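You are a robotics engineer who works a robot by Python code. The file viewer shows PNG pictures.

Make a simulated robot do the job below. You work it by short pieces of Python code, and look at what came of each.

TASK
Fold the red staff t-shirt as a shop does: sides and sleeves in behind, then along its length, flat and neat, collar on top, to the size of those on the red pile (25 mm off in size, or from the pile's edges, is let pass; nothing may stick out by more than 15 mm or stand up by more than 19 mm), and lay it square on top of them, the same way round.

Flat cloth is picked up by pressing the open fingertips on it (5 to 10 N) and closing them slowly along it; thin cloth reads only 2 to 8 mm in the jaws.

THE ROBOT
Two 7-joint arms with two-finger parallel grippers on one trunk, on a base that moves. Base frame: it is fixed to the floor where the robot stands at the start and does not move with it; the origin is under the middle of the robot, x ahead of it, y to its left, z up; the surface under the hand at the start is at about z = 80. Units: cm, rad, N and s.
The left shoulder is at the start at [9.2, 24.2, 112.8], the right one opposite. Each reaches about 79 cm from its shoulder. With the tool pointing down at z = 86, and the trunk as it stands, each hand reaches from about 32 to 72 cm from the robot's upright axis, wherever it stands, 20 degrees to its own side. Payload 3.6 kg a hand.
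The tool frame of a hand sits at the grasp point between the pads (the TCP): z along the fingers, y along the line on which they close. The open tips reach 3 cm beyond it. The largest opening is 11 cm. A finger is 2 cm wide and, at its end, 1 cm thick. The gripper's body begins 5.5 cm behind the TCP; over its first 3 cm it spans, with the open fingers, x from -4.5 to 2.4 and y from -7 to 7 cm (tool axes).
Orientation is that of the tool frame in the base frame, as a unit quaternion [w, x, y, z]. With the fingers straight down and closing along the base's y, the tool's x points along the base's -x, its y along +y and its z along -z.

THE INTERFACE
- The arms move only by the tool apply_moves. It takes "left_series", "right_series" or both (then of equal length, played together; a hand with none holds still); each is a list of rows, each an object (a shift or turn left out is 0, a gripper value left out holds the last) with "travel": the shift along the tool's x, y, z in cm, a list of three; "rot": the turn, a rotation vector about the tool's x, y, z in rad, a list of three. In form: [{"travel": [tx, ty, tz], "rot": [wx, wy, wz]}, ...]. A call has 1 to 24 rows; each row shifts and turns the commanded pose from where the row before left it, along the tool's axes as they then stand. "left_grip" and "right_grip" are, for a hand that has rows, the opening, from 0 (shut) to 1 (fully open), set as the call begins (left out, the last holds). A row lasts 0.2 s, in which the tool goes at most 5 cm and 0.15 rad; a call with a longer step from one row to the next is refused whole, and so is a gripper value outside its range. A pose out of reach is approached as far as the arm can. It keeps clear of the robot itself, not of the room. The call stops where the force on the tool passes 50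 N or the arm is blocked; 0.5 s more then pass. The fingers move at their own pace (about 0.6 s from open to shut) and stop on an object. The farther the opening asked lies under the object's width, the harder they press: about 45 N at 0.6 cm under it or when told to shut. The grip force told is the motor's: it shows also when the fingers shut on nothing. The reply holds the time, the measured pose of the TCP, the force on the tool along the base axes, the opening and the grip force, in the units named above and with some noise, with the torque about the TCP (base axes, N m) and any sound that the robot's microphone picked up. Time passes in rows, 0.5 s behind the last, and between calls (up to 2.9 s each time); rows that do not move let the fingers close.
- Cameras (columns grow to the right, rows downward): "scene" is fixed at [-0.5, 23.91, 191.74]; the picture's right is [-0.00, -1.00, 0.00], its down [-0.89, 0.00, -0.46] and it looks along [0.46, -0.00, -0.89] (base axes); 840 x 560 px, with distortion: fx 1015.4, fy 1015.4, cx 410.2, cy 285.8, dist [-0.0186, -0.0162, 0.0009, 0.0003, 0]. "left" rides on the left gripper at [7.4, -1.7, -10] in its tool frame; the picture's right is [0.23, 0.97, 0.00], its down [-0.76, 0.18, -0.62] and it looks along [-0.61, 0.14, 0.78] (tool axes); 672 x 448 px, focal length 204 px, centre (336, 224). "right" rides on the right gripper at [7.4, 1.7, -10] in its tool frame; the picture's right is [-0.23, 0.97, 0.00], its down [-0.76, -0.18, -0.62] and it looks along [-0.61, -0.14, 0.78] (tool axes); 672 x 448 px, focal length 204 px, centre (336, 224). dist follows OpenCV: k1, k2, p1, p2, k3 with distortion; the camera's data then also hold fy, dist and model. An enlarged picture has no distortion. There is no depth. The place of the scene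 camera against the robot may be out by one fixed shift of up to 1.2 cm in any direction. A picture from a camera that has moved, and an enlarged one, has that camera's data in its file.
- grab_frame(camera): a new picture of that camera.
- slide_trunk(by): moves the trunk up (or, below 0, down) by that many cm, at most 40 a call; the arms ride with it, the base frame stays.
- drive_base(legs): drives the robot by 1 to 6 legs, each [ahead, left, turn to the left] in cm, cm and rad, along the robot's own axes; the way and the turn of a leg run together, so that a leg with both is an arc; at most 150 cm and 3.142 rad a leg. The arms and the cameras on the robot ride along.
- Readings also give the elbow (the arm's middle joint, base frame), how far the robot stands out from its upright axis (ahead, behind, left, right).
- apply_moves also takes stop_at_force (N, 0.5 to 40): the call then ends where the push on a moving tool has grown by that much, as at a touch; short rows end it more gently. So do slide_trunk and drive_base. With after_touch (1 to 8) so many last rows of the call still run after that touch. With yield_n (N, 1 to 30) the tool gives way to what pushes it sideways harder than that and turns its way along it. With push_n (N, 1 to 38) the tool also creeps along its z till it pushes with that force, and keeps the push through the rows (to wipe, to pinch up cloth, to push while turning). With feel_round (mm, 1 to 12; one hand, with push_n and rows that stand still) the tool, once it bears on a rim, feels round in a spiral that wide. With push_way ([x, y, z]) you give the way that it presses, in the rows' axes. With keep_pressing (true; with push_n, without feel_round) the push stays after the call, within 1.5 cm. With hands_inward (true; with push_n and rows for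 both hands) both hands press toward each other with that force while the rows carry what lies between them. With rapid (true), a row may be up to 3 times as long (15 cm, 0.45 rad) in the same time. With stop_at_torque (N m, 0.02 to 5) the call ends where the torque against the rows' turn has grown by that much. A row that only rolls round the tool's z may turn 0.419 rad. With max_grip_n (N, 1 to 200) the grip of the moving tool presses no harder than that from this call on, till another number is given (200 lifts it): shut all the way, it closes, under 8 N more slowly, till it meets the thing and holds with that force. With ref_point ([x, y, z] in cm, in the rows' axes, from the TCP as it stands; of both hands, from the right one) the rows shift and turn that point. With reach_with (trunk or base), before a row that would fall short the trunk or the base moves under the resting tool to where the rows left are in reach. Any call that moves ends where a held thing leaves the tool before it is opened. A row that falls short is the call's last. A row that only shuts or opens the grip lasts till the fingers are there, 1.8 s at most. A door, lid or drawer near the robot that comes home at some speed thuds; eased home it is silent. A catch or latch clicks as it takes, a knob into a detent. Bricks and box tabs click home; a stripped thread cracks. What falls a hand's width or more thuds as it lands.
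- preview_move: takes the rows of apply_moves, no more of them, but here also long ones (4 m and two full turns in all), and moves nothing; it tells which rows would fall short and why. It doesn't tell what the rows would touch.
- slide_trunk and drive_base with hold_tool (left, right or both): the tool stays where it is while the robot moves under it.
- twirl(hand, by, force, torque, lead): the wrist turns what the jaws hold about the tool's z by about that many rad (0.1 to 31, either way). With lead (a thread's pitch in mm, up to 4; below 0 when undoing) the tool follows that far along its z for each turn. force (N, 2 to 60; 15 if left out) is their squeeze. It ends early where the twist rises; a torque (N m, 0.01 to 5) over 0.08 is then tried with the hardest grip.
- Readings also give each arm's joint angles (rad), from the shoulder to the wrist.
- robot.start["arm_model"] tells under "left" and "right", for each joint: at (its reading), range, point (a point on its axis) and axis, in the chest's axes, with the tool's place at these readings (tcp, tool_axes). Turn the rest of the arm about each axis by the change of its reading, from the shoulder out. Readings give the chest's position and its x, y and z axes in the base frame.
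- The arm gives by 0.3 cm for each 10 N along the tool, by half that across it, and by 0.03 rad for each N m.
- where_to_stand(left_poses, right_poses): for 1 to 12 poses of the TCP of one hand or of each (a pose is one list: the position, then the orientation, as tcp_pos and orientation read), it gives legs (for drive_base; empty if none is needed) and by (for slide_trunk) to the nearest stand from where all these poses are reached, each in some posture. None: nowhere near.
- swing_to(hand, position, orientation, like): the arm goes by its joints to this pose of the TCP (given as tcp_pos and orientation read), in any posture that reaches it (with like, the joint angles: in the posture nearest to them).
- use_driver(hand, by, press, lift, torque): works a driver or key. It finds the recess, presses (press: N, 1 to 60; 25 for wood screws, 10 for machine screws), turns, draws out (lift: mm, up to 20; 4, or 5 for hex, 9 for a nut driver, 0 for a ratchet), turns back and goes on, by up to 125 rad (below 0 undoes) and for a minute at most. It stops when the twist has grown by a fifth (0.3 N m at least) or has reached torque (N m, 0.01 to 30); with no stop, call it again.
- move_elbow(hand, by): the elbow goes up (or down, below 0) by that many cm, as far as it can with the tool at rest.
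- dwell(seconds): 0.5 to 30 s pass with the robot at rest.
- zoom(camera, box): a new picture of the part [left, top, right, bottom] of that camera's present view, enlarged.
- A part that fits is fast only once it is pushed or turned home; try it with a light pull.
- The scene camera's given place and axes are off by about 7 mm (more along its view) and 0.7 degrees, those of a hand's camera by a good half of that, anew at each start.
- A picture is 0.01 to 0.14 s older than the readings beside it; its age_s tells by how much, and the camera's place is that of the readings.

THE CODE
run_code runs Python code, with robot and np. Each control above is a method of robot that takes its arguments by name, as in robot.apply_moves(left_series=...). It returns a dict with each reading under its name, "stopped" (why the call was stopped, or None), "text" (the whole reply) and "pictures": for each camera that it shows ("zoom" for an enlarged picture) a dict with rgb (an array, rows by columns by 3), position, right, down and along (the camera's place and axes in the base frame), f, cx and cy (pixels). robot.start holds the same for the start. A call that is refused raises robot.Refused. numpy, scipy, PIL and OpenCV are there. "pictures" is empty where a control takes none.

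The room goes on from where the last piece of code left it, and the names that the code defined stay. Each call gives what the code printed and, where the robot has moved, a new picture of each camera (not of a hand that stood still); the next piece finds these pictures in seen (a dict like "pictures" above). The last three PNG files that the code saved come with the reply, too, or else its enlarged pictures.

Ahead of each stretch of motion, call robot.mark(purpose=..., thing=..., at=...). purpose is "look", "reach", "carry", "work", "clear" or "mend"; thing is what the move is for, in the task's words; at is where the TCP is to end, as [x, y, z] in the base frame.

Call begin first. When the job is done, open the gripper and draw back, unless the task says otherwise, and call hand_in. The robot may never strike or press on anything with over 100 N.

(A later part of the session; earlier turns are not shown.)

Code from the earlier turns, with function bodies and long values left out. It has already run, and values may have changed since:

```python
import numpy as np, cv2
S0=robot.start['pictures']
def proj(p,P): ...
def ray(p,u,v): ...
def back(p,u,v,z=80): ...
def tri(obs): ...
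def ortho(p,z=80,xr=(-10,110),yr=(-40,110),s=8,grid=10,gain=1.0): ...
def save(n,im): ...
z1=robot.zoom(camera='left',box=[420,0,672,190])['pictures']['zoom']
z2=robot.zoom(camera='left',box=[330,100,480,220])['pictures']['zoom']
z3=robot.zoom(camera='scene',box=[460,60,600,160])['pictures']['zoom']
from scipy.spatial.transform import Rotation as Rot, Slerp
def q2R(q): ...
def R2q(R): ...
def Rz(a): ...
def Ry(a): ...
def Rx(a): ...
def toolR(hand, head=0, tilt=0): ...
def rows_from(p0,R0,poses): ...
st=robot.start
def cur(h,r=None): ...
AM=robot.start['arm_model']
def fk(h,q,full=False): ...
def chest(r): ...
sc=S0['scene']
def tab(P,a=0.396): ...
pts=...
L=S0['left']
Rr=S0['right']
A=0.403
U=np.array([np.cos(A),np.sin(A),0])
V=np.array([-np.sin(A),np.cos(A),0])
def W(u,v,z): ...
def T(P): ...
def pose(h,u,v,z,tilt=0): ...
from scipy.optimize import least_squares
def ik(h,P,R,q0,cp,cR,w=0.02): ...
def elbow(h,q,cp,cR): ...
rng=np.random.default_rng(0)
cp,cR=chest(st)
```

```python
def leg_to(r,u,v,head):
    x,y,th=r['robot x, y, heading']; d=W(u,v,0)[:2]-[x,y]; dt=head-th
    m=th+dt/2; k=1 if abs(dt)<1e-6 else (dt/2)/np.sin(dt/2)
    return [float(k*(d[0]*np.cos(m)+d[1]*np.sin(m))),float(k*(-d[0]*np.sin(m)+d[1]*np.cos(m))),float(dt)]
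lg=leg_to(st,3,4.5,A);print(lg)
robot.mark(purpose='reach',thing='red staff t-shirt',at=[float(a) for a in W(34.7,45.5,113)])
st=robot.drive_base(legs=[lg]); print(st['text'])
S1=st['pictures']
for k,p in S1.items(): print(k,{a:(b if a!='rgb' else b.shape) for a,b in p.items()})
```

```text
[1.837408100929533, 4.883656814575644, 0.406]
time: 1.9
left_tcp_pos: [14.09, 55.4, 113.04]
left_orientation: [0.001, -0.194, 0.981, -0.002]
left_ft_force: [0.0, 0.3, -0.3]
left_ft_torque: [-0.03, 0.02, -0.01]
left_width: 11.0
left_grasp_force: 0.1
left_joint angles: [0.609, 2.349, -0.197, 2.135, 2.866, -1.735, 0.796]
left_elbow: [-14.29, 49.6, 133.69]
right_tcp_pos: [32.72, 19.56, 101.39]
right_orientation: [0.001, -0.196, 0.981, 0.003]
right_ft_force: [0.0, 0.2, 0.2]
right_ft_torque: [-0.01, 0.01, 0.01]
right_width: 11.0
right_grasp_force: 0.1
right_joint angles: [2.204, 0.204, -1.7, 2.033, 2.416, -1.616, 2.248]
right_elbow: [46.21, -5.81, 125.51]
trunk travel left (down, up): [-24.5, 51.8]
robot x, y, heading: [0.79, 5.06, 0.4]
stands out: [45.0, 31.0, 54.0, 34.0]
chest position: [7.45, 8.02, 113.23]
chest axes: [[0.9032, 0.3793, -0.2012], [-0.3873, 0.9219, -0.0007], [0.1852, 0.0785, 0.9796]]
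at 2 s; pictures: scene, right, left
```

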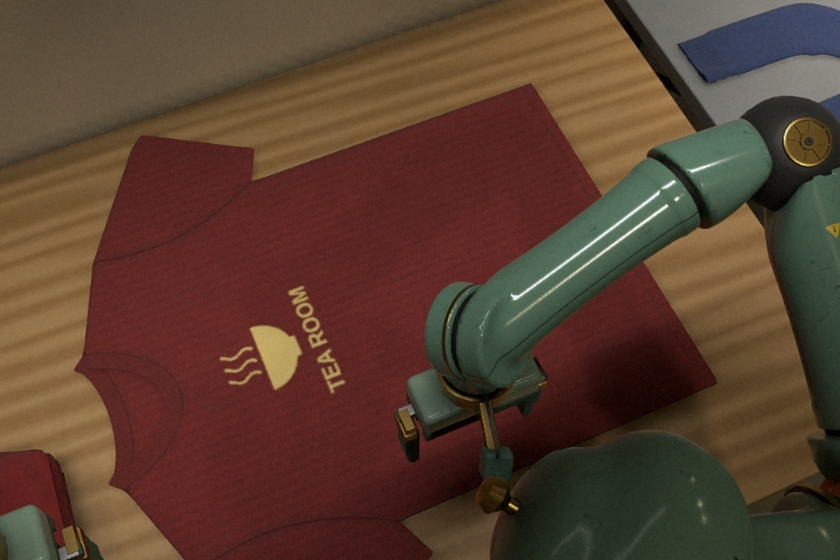

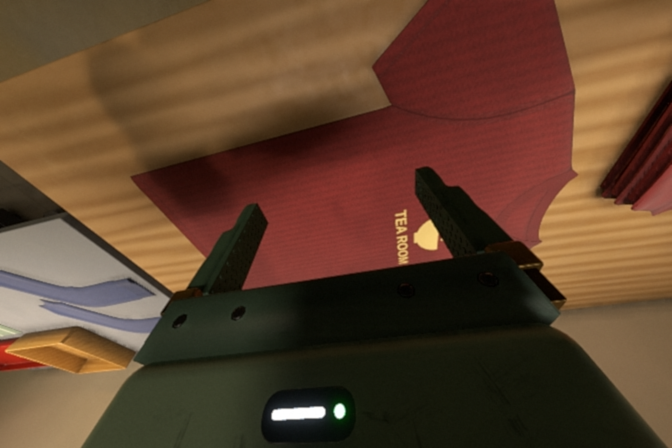

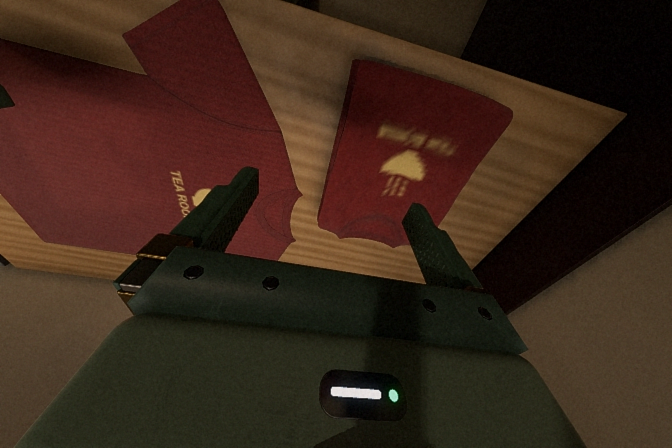

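```python
S1=dict(seen)
zp=robot.zoom(camera='left',box=[270,45,570,255])['pictures']['zoom']
zr=robot.zoom(camera='right',box=[530,70,672,260])['pictures']['zoom']
zs=robot.zoom(camera='scene',box=[0,420,210,560])['pictures']['zoom']
for i,z in enumerate([zp,zr,zs]):
    print({a:(b if a!='rgb' else b.shape) for a,b in z.items()})
    save(f'z{i}.png',cv2.resize(np.clip(z['rgb']*1.7,0,255).astype(np.uint8),None,fx=2 if i<2 else 1,fy=2 if i<2 else 1,interpolation=cv2.INTER_CUBIC))
```

```text
{'position': array([  7.93,  50.98, 123.14]), 'right': array([-0.5794,  0.815 , -0.0019]), 'down': array([0.6372, 0.4545, 0.6225]), 'along': array([ 0.5082,  0.3594, -0.7827]), 'f': 435.7, 'cx': 156.8, 'cy': 381.9, 'age_s': 0.125, 'rgb': (448, 672, 3)}
{'position': array([ 25.23,  18.22, 111.37]), 'right': array([-0.1616,  0.9869,  0.0057]), 'down': array([0.772 , 0.1228, 0.6237]), 'along': array([ 0.6148,  0.1052, -0.7816]), 'f': 481.6, 'cx': -120.3, 'cy': 363.1, 'age_s': 0.116, 'rgb': (448, 672, 3)}
{'position': array([ -0.5 ,  23.91, 191.74]), 'right': array([-0.003, -1.   ,  0.   ]), 'down': array([-0.8874,  0.0027, -0.461 ]), 'along': array([ 0.461 , -0.0014, -0.8874]), 'f': 4023.8, 'cx': 1634.1, 'cy': -529.7, 'age_s': 0.105, 'rgb': (564, 840, 3)}
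at 2 s; pictures: z0.png, z1.png, z2.png
```

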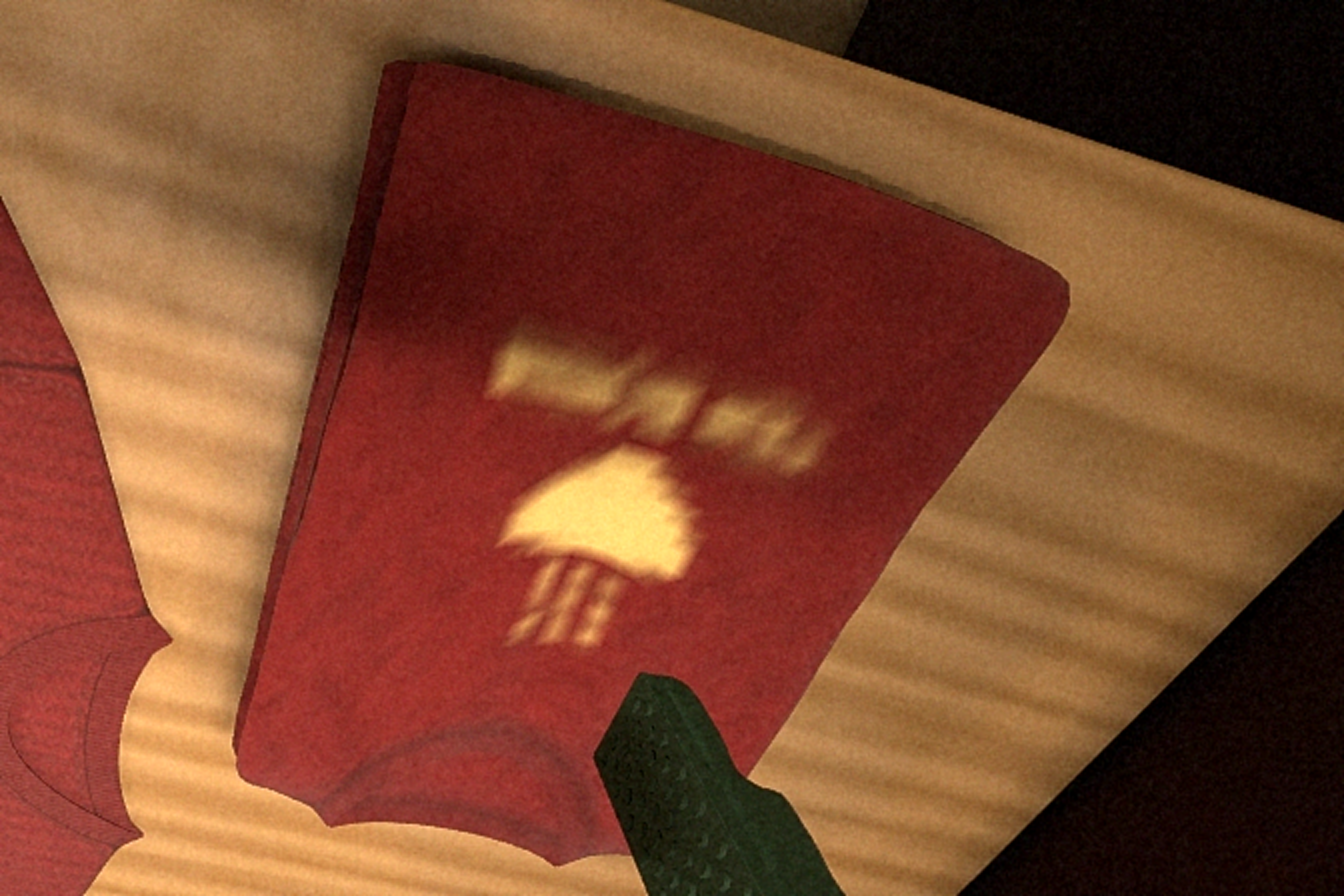

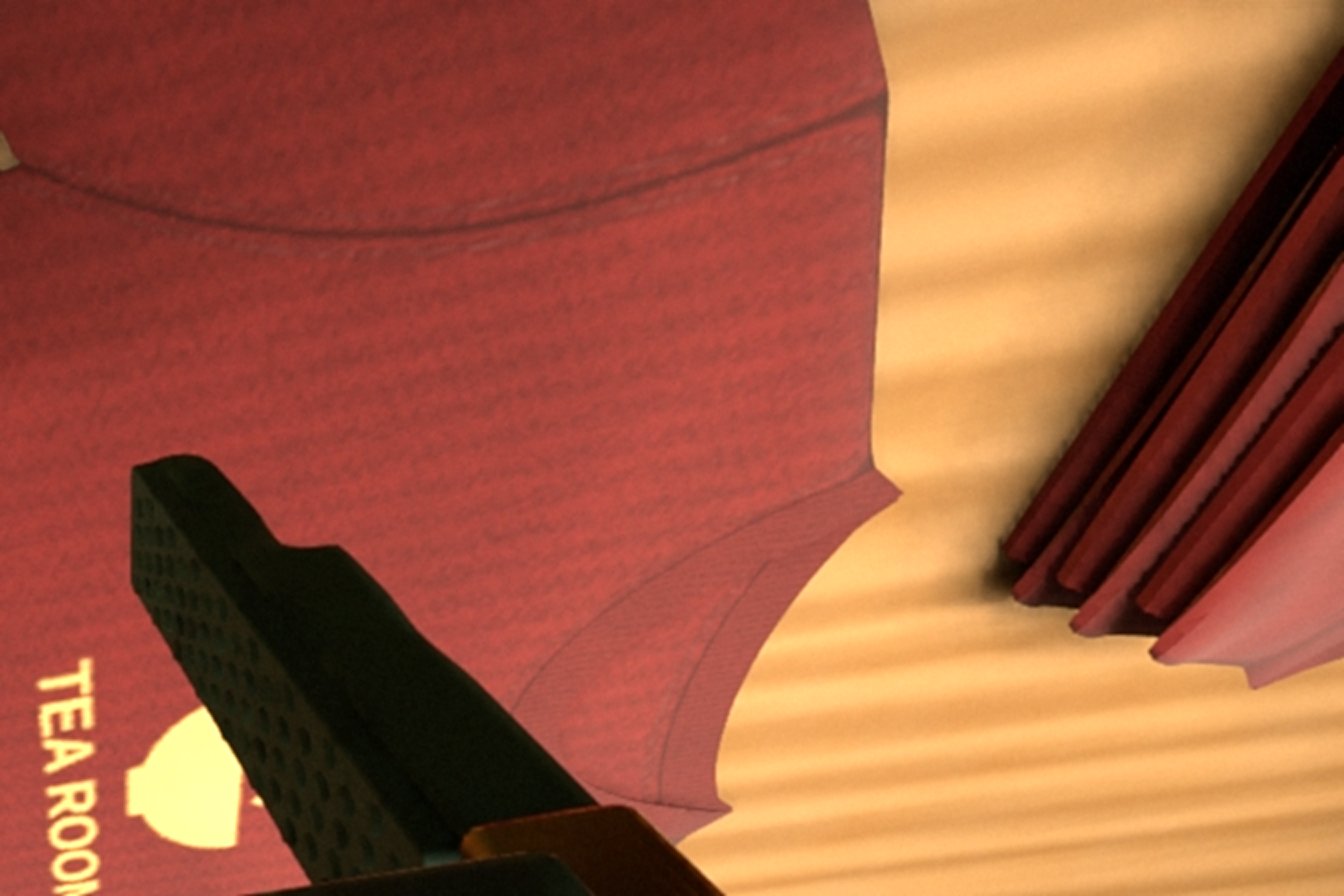

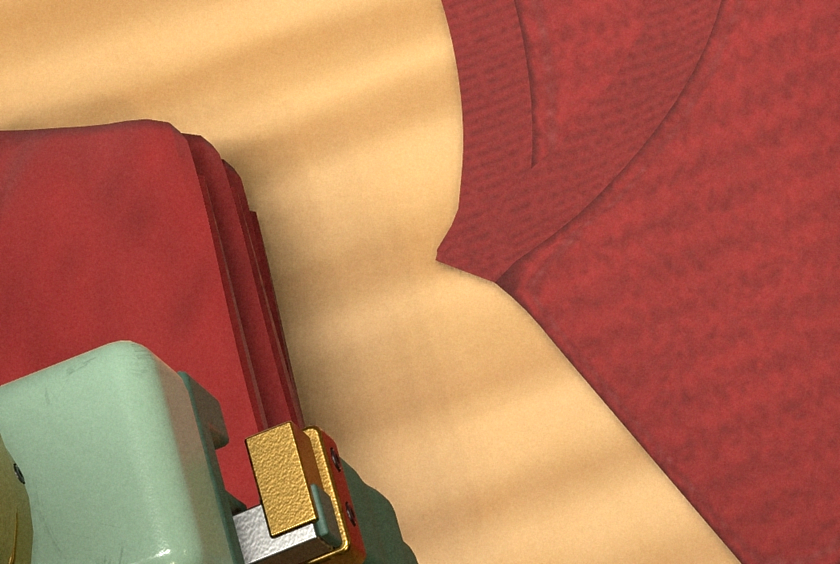

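```python
def show(n,X): print(n,np.round(T(X),2))
X,e=tri([(z1,216,425),(zp,330/2,827/2),(zr,1254/2,688/2)]);show('pile collar R',X);print(e)
X,e=tri([(z1,216,425),(zp,330/2,827/2)]);show('pile collar R',X);print(e)
X,e=tri([(z1,402,400),(zp,556/2,866/2)]);show('pile collar L',X);print(e)
X,e=tri([(z2,398,159),(zp,173/2,642/2),(zr,903/2,492/2),(zs,436,260)]);show('shirt collar near',X);print(e)
X,e=tri([(z2,398,159),(zp,173/2,642/2)]);show('shirt collar near LL',X);print(e)
for n,o in [('L0',(z2,398,159)),('L1',(zp,173/2,642/2)),('R1',(zr,903/2,492/2)),('S',(zs,436,260))]: show(n,back(*o))
for n,o in [('L1',(zp,144/2,835/2)),('R1',(zr,733/2,808/2)),('S',(S1['scene'],74,369))]: show('far collar '+n,back(*o))
for n,o in [('L0',(S0['left'],46,116)),('R0',(S0['right'],280,205.5)),('R1',(S1['right'],131,176.5)),('S',(S1['scene'],717,382.5))]: show('hem near '+n,back(*o))
def orthoT(p,z=80,ur=(15,105),vr=(-45,90),s=9,grid=5,gain=1.5):
    H=int((ur[1]-ur[0])*s);Wd=int((vr[1]-vr[0])*s)
    X=ur[1]-(np.arange(H)+.5)/s; Y=vr[1]-(np.arange(Wd)+.5)/s
    XX,YY=np.meshgrid(X,Y,indexing='ij')
    uv=proj(p,XX[...,None]*U+YY[...,None]*V+np.array([0,0,z]))
    uv=np.nan_to_num(uv,nan=-100).astype(np.float32)
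    im=cv2.remap(p['rgb'],uv[...,0],uv[...,1],cv2.INTER_CUBIC)
    im=np.clip(im.astype(float)*gain,0,255).astype(np.uint8)
    if grid:
        ov=im.copy()
        xs=range(int(np.ceil(ur[0]/grid))*grid,int(ur[1])+1,grid); ys=range(int(np.ceil(vr[0]/grid))*grid,int(vr[1])+1,grid)
        for x in xs: r=int((ur[1]-x)*s);cv2.line(ov,(0,r),(Wd,r),(255,255,255),1)
        for y in ys: c=int((vr[1]-y)*s);cv2.line(ov,(c,0),(c,H),(255,255,255),1)
        im=cv2.addWeighted(im,.8,ov,.2,0)
        for x in xs: cv2.putText(im,str(x),(2,int((ur[1]-x)*s)-2),0,.4,(0,255,255),1)
        for y in ys: cv2.putText(im,str(y),(int((vr[1]-y)*s)+2,12),0,.4,(0,255,255),1)
    return im
save('a.png',orthoT(S1['scene']))
save('b.png',orthoT(zp,z=85,ur=(18,70),vr=(35,90),s=16))
save('c.png',orthoT(z1,z=85,ur=(18,70),vr=(35,90),s=16))
```

```text
pile collar R [61.7  52.08 84.87]
[array([ 3.3, -1.7]), array([-1.2,  0.9]), array([-4.1, -0.3])]
pile collar R [62.34 52.39 83.99]
[array([-0.2, -0.2]), array([0. , 0.2])]
pile collar L [62.45 67.06 84.24]
[array([-1.3, -1.3]), array([0.3, 1.1])]
shirt collar near [52.87 40.9  81.34]
[array([-2.1, -8.3]), array([-4.2, -2.3]), array([-0.1, -4.2]), array([-30.2, -21.1])]
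shirt collar near LL [53.66 41.35 80.41]
[array([-0.3, -0.3]), array([0. , 0.2])]
L0 [53.83 41.5  80.  ]
L1 [53.89 41.31 80.  ]
R1 [54.24 42.58 80.  ]
S [52.47 40.5  80.  ]
far collar L1 [69.3  41.13 80.  ]
far collar R1 [69.94 42.5  80.  ]
far collar S [67.82 40.5  80.  ]
hem near L0 [ 35.84 -29.16  80.  ]
hem near R0 [ 36.99 -28.95  80.  ]
hem near R1 [ 36.79 -29.3   80.  ]
hem near S [ 36.07 -29.    80.  ]
at 2 s; pictures: a.png, b.png, c.png
```

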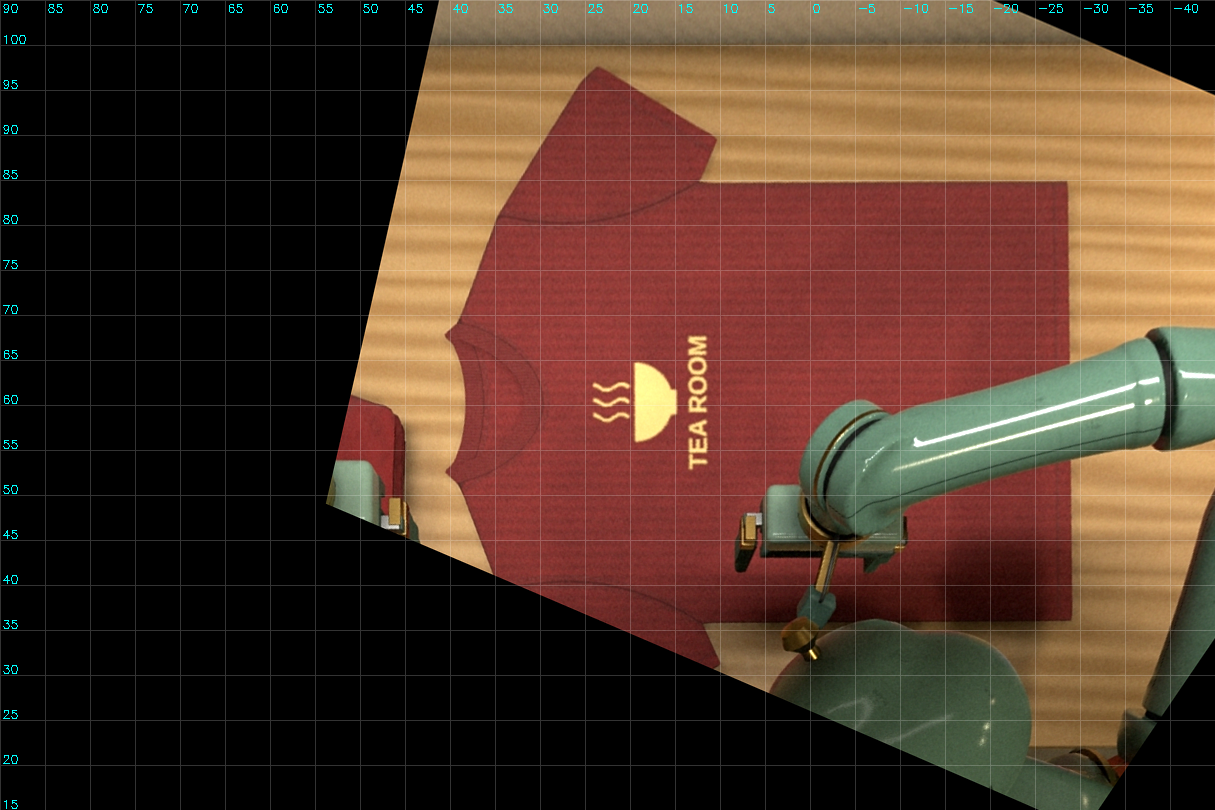

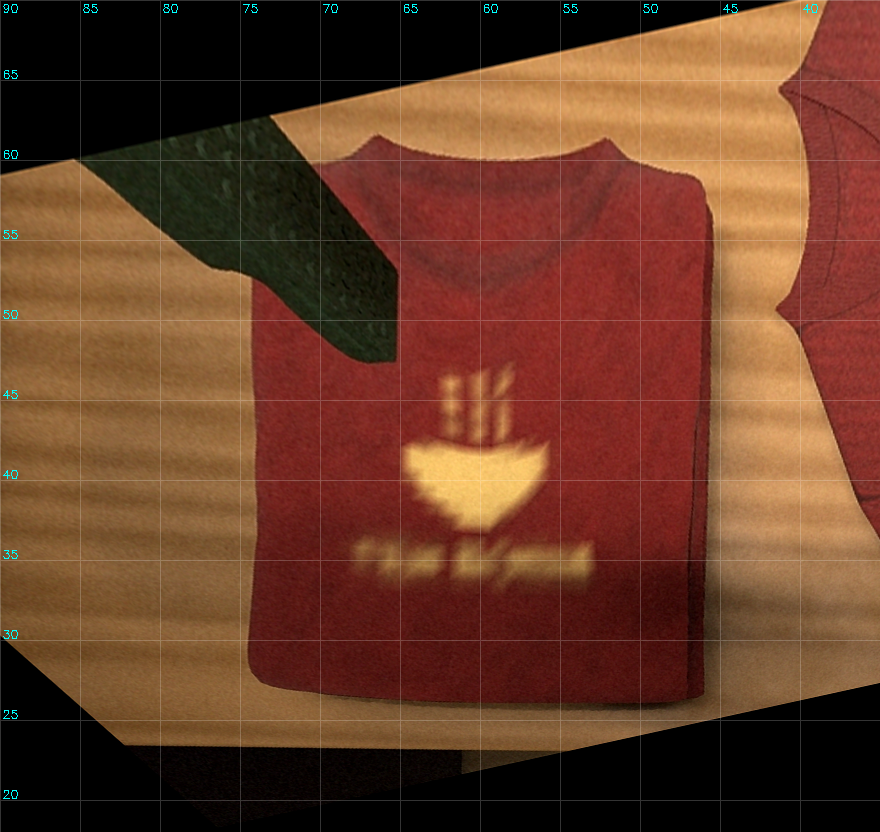

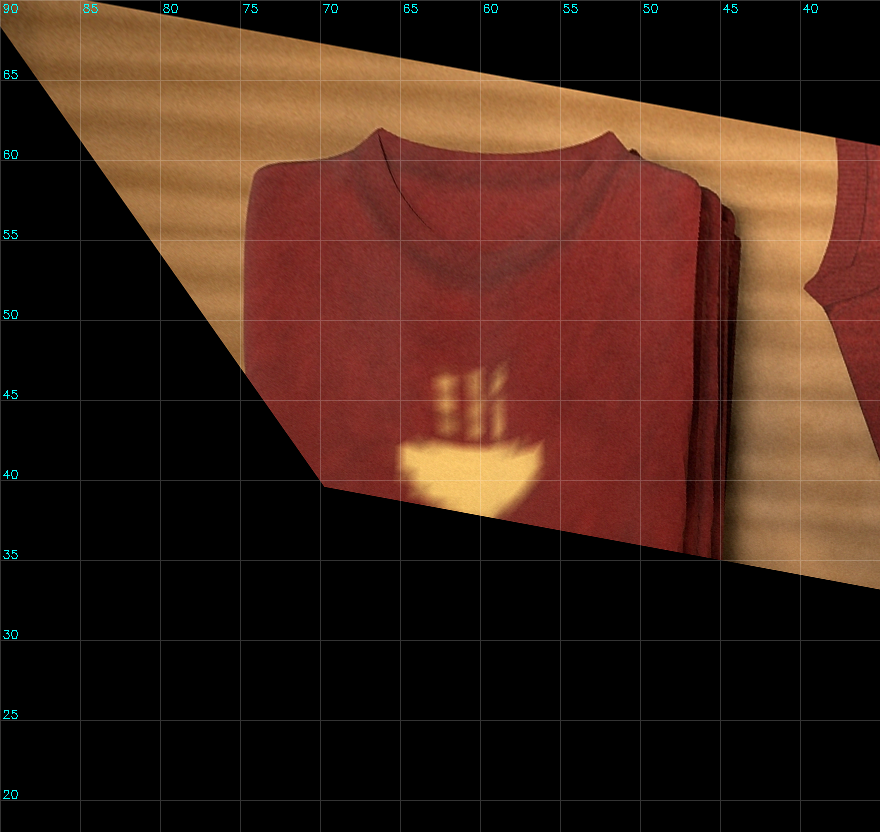

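```python
cp,cR=chest(st)
qL0=np.array(st['left_joint angles'])
PL=W(46.6,35.2,94);RL=toolR('left',A,0)
qL1,e=ik('left',PL,RL,np.array([1.8,1.1,-1.8,1.97,2.0,-1.6,-0.2]),cp,cR);print(np.round(qL1,2),e,np.round(T(elbow('left',qL1,cp,cR))))
for s in np.linspace(0,1,9):
    q=qL0+(qL1-qL0)*s; P,R=fk('left',q); print(np.round(T(cR@P+cp),1),np.round((cR@R)[:,2],2),np.round(T(elbow('left',q,cp,cR))))
def interp(p0,R0,p1,R1,n=None,vmax=4.5,wmax=.14,smooth=True):
    p0=np.asarray(p0,float);p1=np.asarray(p1,float)
    rv=Rot.from_matrix(R0.T@R1).as_rotvec()
    k=1.3 if smooth else 1
    if n is None: n=int(np.ceil(max(k*np.linalg.norm(p1-p0)/vmax,k*np.linalg.norm(rv)/wmax,1)))
    ss=prof(n) if smooth else np.arange(1,n+1)/n
    return [(p0+(p1-p0)*s,R0@Rot.from_rotvec(rv*s).as_matrix()) for s in ss]
def prof(n,ramp=.22):
    t=(np.arange(n)+.5)/n; w=np.minimum(1,np.minimum(t,1-t)/ramp); return np.cumsum(w)/w.sum()
pr=interp(*cur('right',st),W(46.6,-27,94),toolR('right',A,0))
print(len(pr),robot.preview_move(right_series=rows_from(*cur('right',st),pr))['text'])
```

```text
[ 1.97  1.17 -1.8   2.09  2.18 -1.8  -0.09] 1.0861286988393817e-05 [ 27.  56. 115.]
[ 34.6  45.4 113.1] [ 0. -0. -1.] [  6.  51. 134.]
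[ 34.2  47.9 110. ] [ 0.08 -0.08 -0.99] [  5.  54. 129.]
[ 34.7  48.7 106.3] [ 0.13 -0.16 -0.98] [  5.  57. 124.]
[ 36.1  47.9 102.5] [ 0.15 -0.23 -0.96] [  7.  59. 120.]
[38.1 45.8 99.2] [ 0.14 -0.27 -0.95] [ 10.  60. 116.]
[40.3 42.8 96.7] [ 0.11 -0.28 -0.95] [ 14.  60. 113.]
[42.5 39.7 95.1] [ 0.07 -0.24 -0.97] [ 18.  59. 112.]
[44.6 37.  94.2] [ 0.03 -0.15 -0.99] [ 23.  58. 113.]
[46.6 35.2 94. ] [ 0.  0. -1.] [ 27.  56. 115.]
15 every row is in reach
at 2 s; pictures: scene
```

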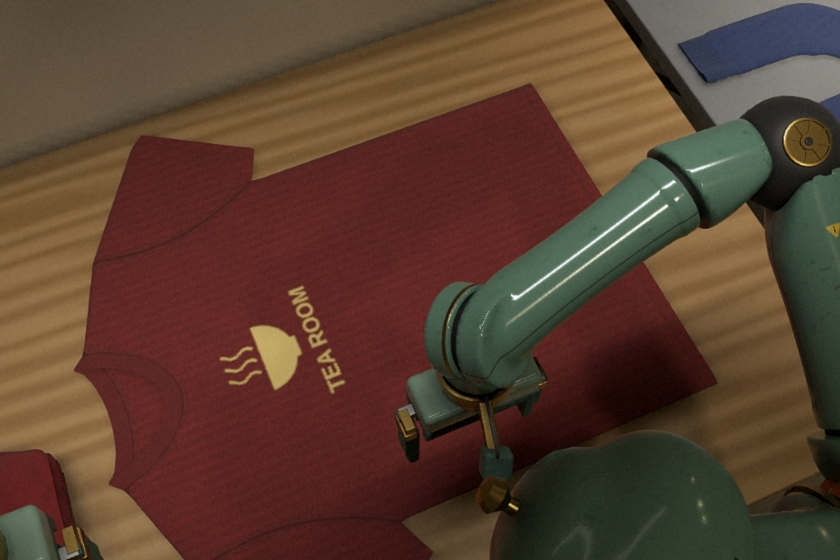

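```python
def fl(a): return [float(x) for x in a]
def brief(r):
    for h in ['left','right']:
        p,R=cur(h,r); print(h,'uvz',np.round(T(p),2),'zaxis',np.round(T(R[:,2]),3),'xaxis',np.round(T(R[:,0]),3),'F',np.round(T(r[h+'_ft_force']),1),'w',r[h+'_width'],'g',r[h+'_grasp_force'],'q',np.round(r[h+'_joint angles'],2))
    print('t',r['time'],'stopped',r['stopped'],'chest',np.round(T(r['chest position']),1),'base',r['robot x, y, heading'])
    extra=[l for l in r['text'].split('\n') if not l.startswith(('left_','right_','time','trunk travel','robot x','stands out','chest'))]
    if extra: print(extra)
def go(L=None,R=None,**kw):
    global st
    if L is not None: kw['left_series']=rows_from(*cur('left',st),L)
    if R is not None: kw['right_series']=rows_from(*cur('right',st),R)
    st=robot.apply_moves(**kw); brief(st); return st
robot.mark(purpose='reach',thing='red staff t-shirt (near shoulder)',at=fl(W(46.6,35.2,83)))
st=robot.swing_to(hand='left',position=fl(W(46.6,35.2,97)),orientation=R2q(RL),like=fl(qL1)); brief(st)
robot.mark(purpose='reach',thing='red staff t-shirt (near shoulder and hem)',at=fl(W(46.6,-27,83)))
pr=interp(*cur('right',st),W(46.6,-27,91),toolR('right',A,0),n=15)
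pl=interp(*cur('left',st),W(46.6,35.2,91),RL,n=15)
go(pl,pr,left_grip=5/11,right_grip=5/11);
```

```text
left uvz [46.64 35.25 96.98] zaxis [ 0.  0. -1.] xaxis [-0.  1.  0.] F [ 0.1  0.3 -0.2] w 11.0 g 0.1 q [ 2.02  1.18 -1.75  2.09  2.29 -1.9  -0.05]
right uvz [ 37.77   5.13 101.39] zaxis [ 0.003  0.005 -1.   ] xaxis [-1.     0.009 -0.003] F [ 0.2 -0.5  0.4] w 11.0 g 0.0 q [ 2.2   0.2  -1.7   2.03  2.42 -1.62  2.25]
t 4.8 stopped None chest [ 10.    4.4 113.2] base [0.79, 5.06, 0.4]
left uvz [46.68 35.2  90.94] zaxis [ 0.001 -0.002 -1.   ] xaxis [-0.003  1.    -0.002] F [0.2 0.1 0.1] w 4.99 g 0.1 q [ 1.85  1.17 -1.76  2.09  2.08 -1.75 -0.12]
right uvz [ 46.57 -27.04  91.08] zaxis [-0.002  0.003 -1.   ] xaxis [-0.004 -1.    -0.003] F [0.5 0.1 0.1] w 4.95 g 0.0 q [ 1.58  1.18 -1.44  2.07  2.1  -1.9  -0.07]
t 8.8 stopped None chest [ 10.    4.4 113.2] base [0.79, 5.06, 0.4]
["left joints allow a turn about the tool's z of: [2.967, -3.142]", "right joints allow a turn about the tool's z of: [3.142, -3.491]"]
at 9 s; pictures: scene, right, left
```

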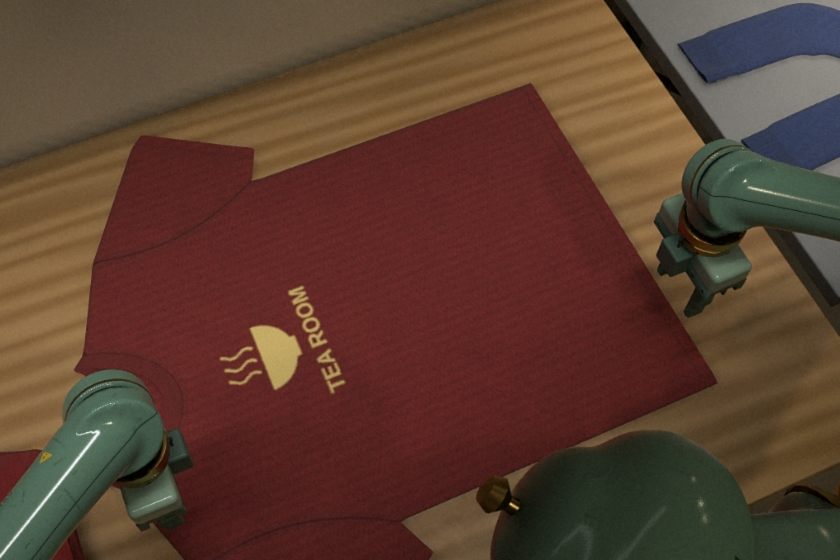

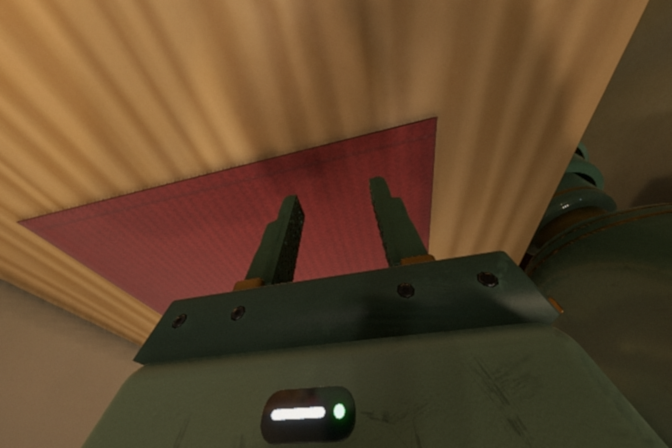

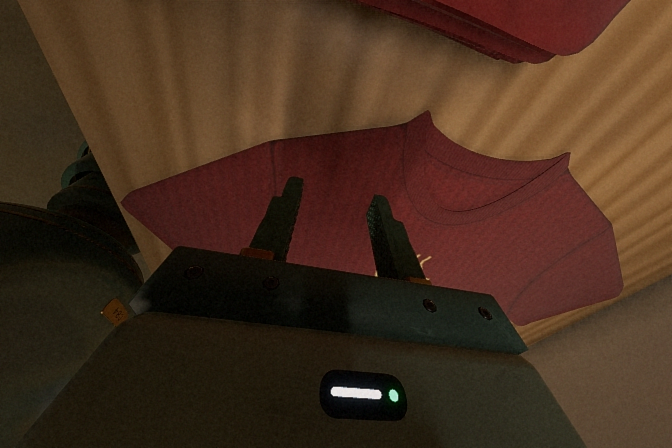

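```python
S2=dict(seen)
save('a.png',orthoT(S2['left'],z=80.3,ur=(20,85),vr=(10,55),s=16,gain=2))
save('b.png',orthoT(S2['right'],z=80.3,ur=(20,90),vr=(-40,0),s=16))
zh=robot.zoom(camera='right',box=[270,90,470,223])['pictures']['zoom']; save('c.png',cv2.resize(zh['rgb'],None,fx=2,fy=2,interpolation=cv2.INTER_CUBIC))
for n,o in [('collar near',(S2['left'],428.5,110.5)),('collar far',(S2['left'],570,152)),('shoulder',(S2['left'],271,141)),('sleeve tip',(S2['left'],121,203)),('hem near',(S2['right'],437,117)),('hem far',(S2['right'],18,221))]: show(n,back(*o,z=80.3))
X,e=tri([(z2,398,159),(zp,173/2,642/2),(S2['left'],428.5,110.5)]);show('collar near',X);print(e)
X,e=tri([(S0['right'],280,205.5),(S1['right'],131,176.5),(S2['right'],437,117)]);show('hem near',X);print(e)
```

```text
collar near [53.79 41.   80.3 ]
collar far [69.58 40.85 80.3 ]
shoulder [40.06 35.07 80.3 ]
sleeve tip [22.67 23.6  80.3 ]
hem near [ 36.64 -28.28  80.3 ]
hem far [ 87.92 -28.33  80.3 ]
collar near [53.53 41.21 80.75]
[array([-0.7, -0.3]), array([-1.5,  0.5]), array([ 0.3, -2.5])]
hem near [ 36.73 -28.44  80.73]
[array([ 0.1, -0.1]), array([0.5, 0.5]), array([ 1. , -0.6])]
at 9 s; pictures: a.png, b.png, c.png
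```

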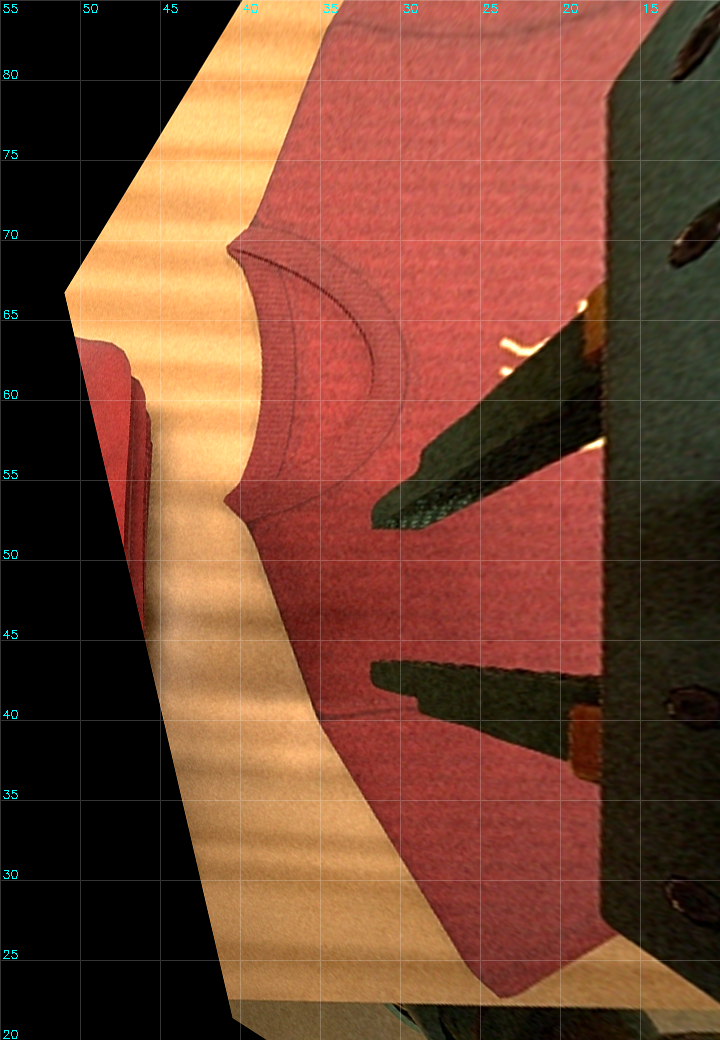

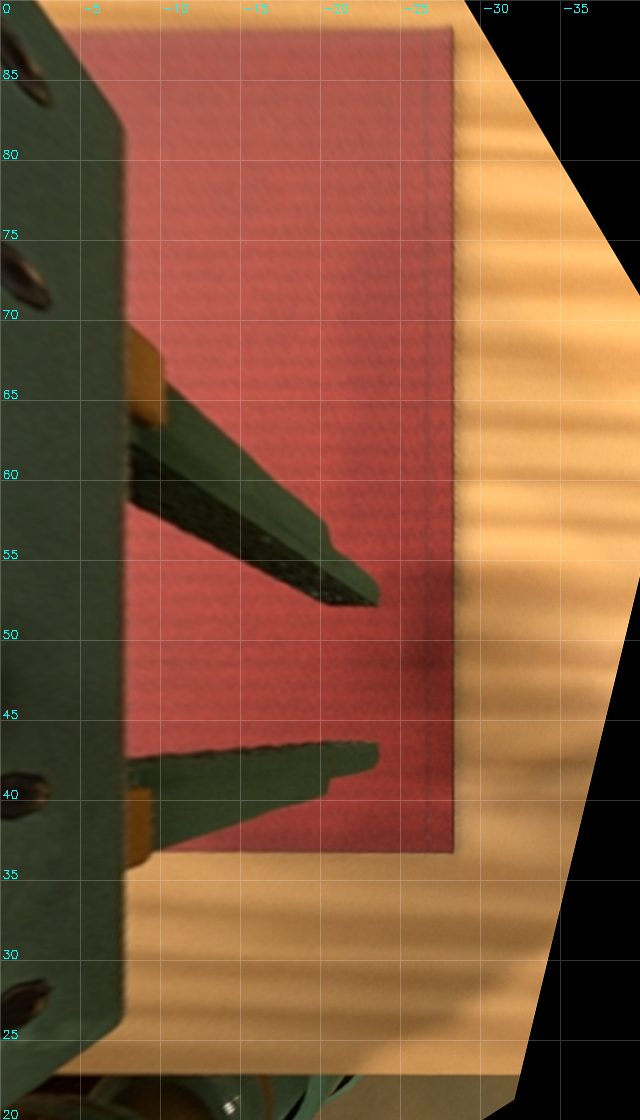

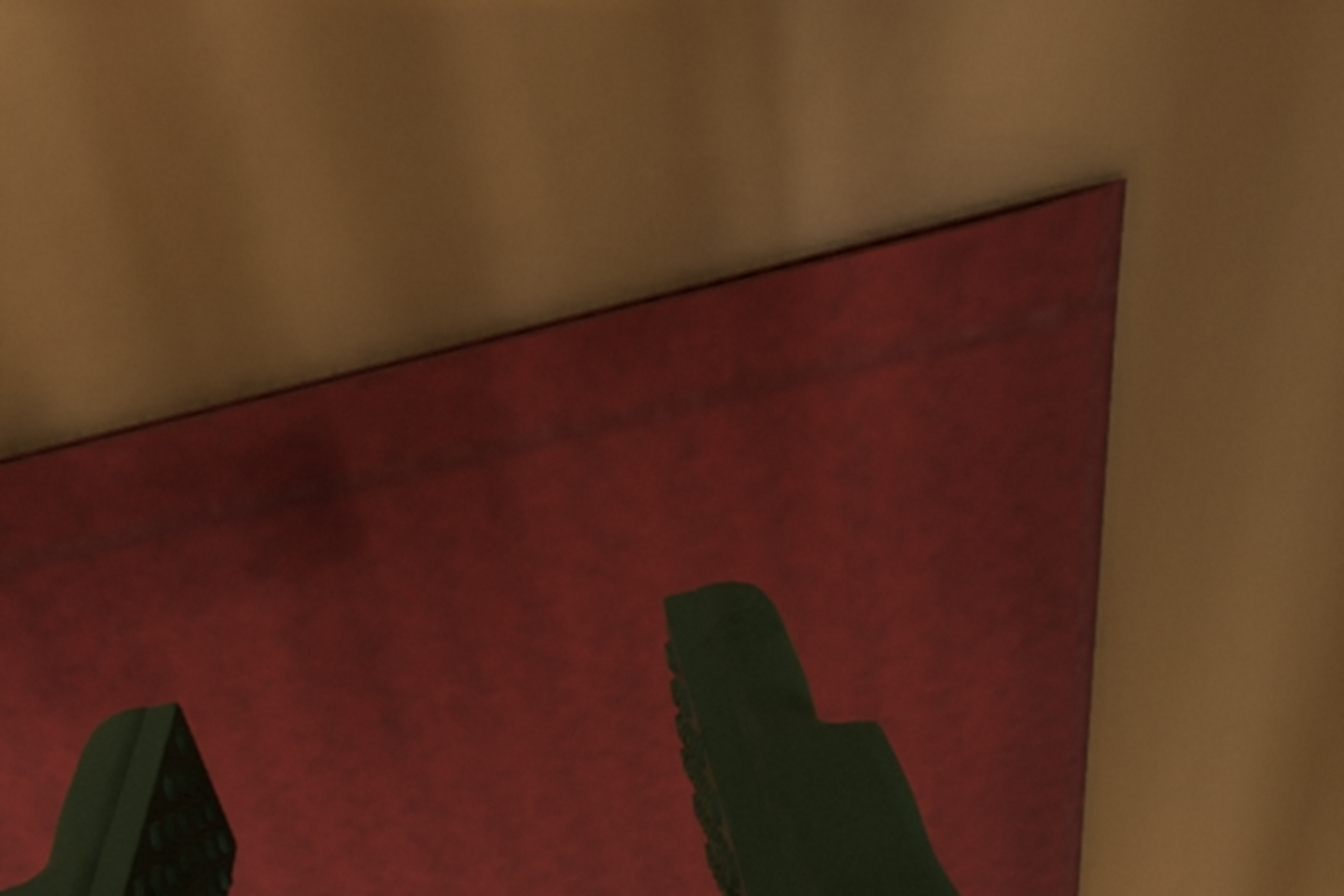

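```python
RR=toolR('right',A,0)
robot.mark(purpose='reach',thing='red staff t-shirt (near shoulder and hem)',at=fl(W(47.1,34.9,83.5)))
go(interp(*cur('left',st),W(47.1,34.9,85),RL,n=4),interp(*cur('right',st),W(47.1,-26.7,85),RR,n=4))
go(interp(*cur('left',st),W(47.1,34.9,82.4),RL,n=8,smooth=False),interp(*cur('right',st),W(47.1,-26.7,82.4),RR,n=8,smooth=False),stop_at_force=3)
Z=lambda n:[{'travel':[0,0,0],'rot':[0,0,0]} for _ in range(n)]
st=robot.apply_moves(left_series=Z(6),right_series=Z(6),push_n=7); brief(st)
```

```text
left uvz [47.05 34.93 85.01] zaxis [ 0.001  0.006 -1.   ] xaxis [0.004 1.    0.006] F [ 0.1 -0.  -0.3] w 4.99 g 0.0 q [ 1.7   1.13 -1.78  2.03  1.89 -1.6  -0.17]
right uvz [ 47.1  -26.72  85.04] zaxis [ 0.003 -0.001 -1.   ] xaxis [ 0.006 -1.     0.001] F [0.  0.3 0.3] w 4.95 g 0.1 q [ 1.43  1.13 -1.46  2.02  1.89 -1.75 -0.15]
t 10.2 stopped None chest [ 10.    4.4 113.2] base [0.79, 5.06, 0.4]
["left joints allow a turn about the tool's z of: [2.793, -3.142]", "right joints allow a turn about the tool's z of: [3.142, -2.967]"]
left uvz [47.1  34.88 83.68] zaxis [-0.002 -0.004 -1.   ] xaxis [ 0.004  1.    -0.004] F [0.1 0.2 1.7] w 4.99 g 0.1 q [ 1.66  1.12 -1.78  2.01  1.86 -1.57 -0.19]
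right uvz [ 47.14 -26.68  83.66] zaxis [ 0.003 -0.001 -1.   ] xaxis [ 0.006 -1.     0.001] F [0.4 0.4 0.3] w 4.95 g 0.1 q [ 1.4   1.12 -1.46  2.    1.85 -1.72 -0.17]
t 11.9 stopped stopped in row 6 (left hand): the force on the tool changed by as much as was asked; the commanded pose now lies on the row's line, as far along as the tool got chest [ 10.    4.4 113.2] base [0.79, 5.06, 0.4]
["left joints allow a turn about the tool's z of: [2.793, -3.142]", "right joints allow a turn about the tool's z of: [3.142, -2.793]", "stopped in row 6 (left hand): the force on the tool changed by as much as was asked; the commanded pose now lies on the row's line, as far along as the tool got"]
left uvz [47.08 34.88 83.63] zaxis [ 0.002 -0.006 -1.   ] xaxis [ 0.006  1.    -0.006] F [1.  0.1 6.2] w 4.99 g 0.5 q [ 1.66  1.12 -1.78  2.01  1.85 -1.56 -0.19]
right uvz [ 47.12 -26.72  83.46] zaxis [ 0.006 -0.001 -1.   ] xaxis [ 0.006 -1.     0.001] F [0.  0.1 7.2] w 4.95 g 0.1 q [ 1.4   1.12 -1.46  2.    1.84 -1.71 -0.17]
t 13.3 stopped None chest [  9.9   4.4 113.3] base [0.79, 5.06, 0.4]
["left joints allow a turn about the tool's z of: [2.793, -3.142]", "right joints allow a turn about the tool's z of: [3.142, -2.793]"]
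at 13 s; pictures: scene, right, left
```

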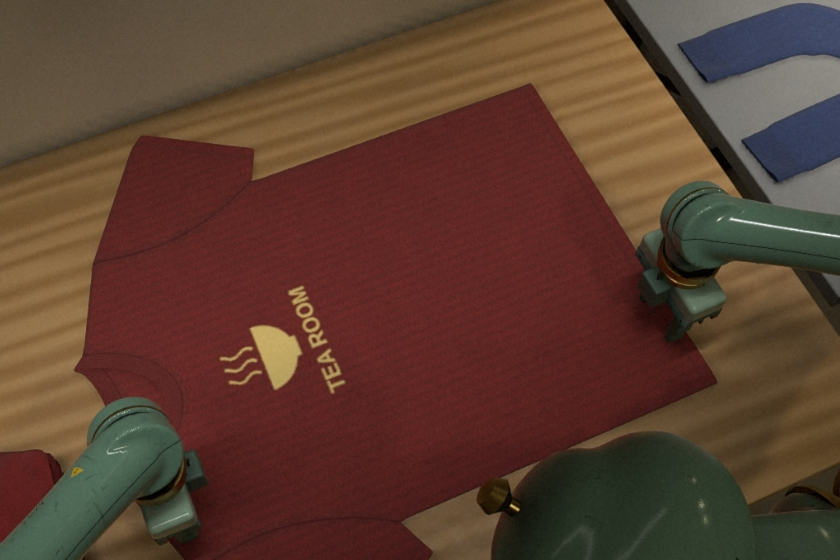

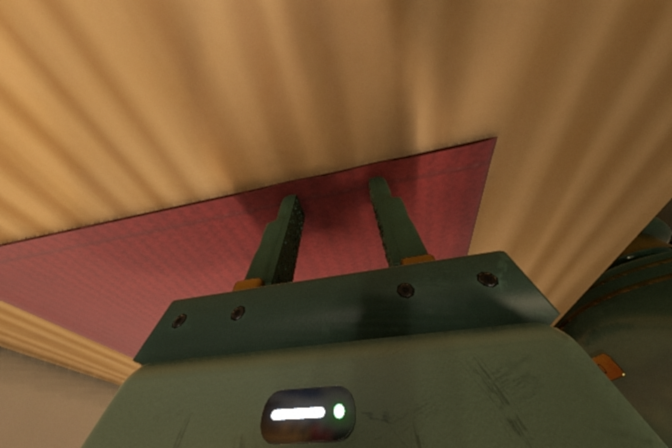

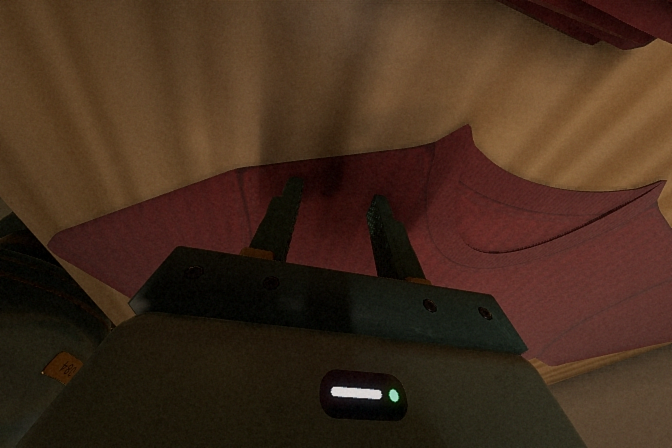

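```python
robot.mark(purpose='work',thing='red staff t-shirt (pinch the near fold line)',at=fl(W(47.1,34.9,83.6)))
st=robot.apply_moves(left_series=Z(10),right_series=Z(10),push_n=7,left_grip=0,right_grip=0,max_grip_n=7); brief(st)
def zz(cam,box,name,gain=1.5,f=2):
    z=robot.zoom(camera=cam,box=box)['pictures']['zoom']; save(name,cv2.resize(np.clip(z['rgb']*gain,0,255).astype(np.uint8),None,fx=f,fy=f,interpolation=cv2.INTER_CUBIC)); return z
zz('right',[250,125,430,245],'a.png');zz('left',[250,125,430,245],'b.png',2.5);
```

```text
left uvz [47.06 34.86 83.64] zaxis [ 0.001 -0.009 -1.   ] xaxis [ 0.002  1.    -0.009] F [-0.4 -1.   5.3] w 0.47 g 10.2 q [ 1.66  1.13 -1.77  2.01  1.85 -1.56 -0.19]
right uvz [ 47.12 -26.68  83.47] zaxis [ 0.006 -0.006 -1.   ] xaxis [ 0.003 -1.     0.006] F [-0.9  0.2  7.9] w 0.43 g 9.4 q [ 1.4   1.12 -1.46  2.    1.84 -1.72 -0.16]
t 18.8 stopped None chest [  9.9   4.4 113.3] base [0.79, 5.06, 0.4]
["left joints allow a turn about the tool's z of: [2.793, -3.142]", "right joints allow a turn about the tool's z of: [3.142, -2.793]"]
at 19 s; pictures: scene, right, left, a.png, b.png
```

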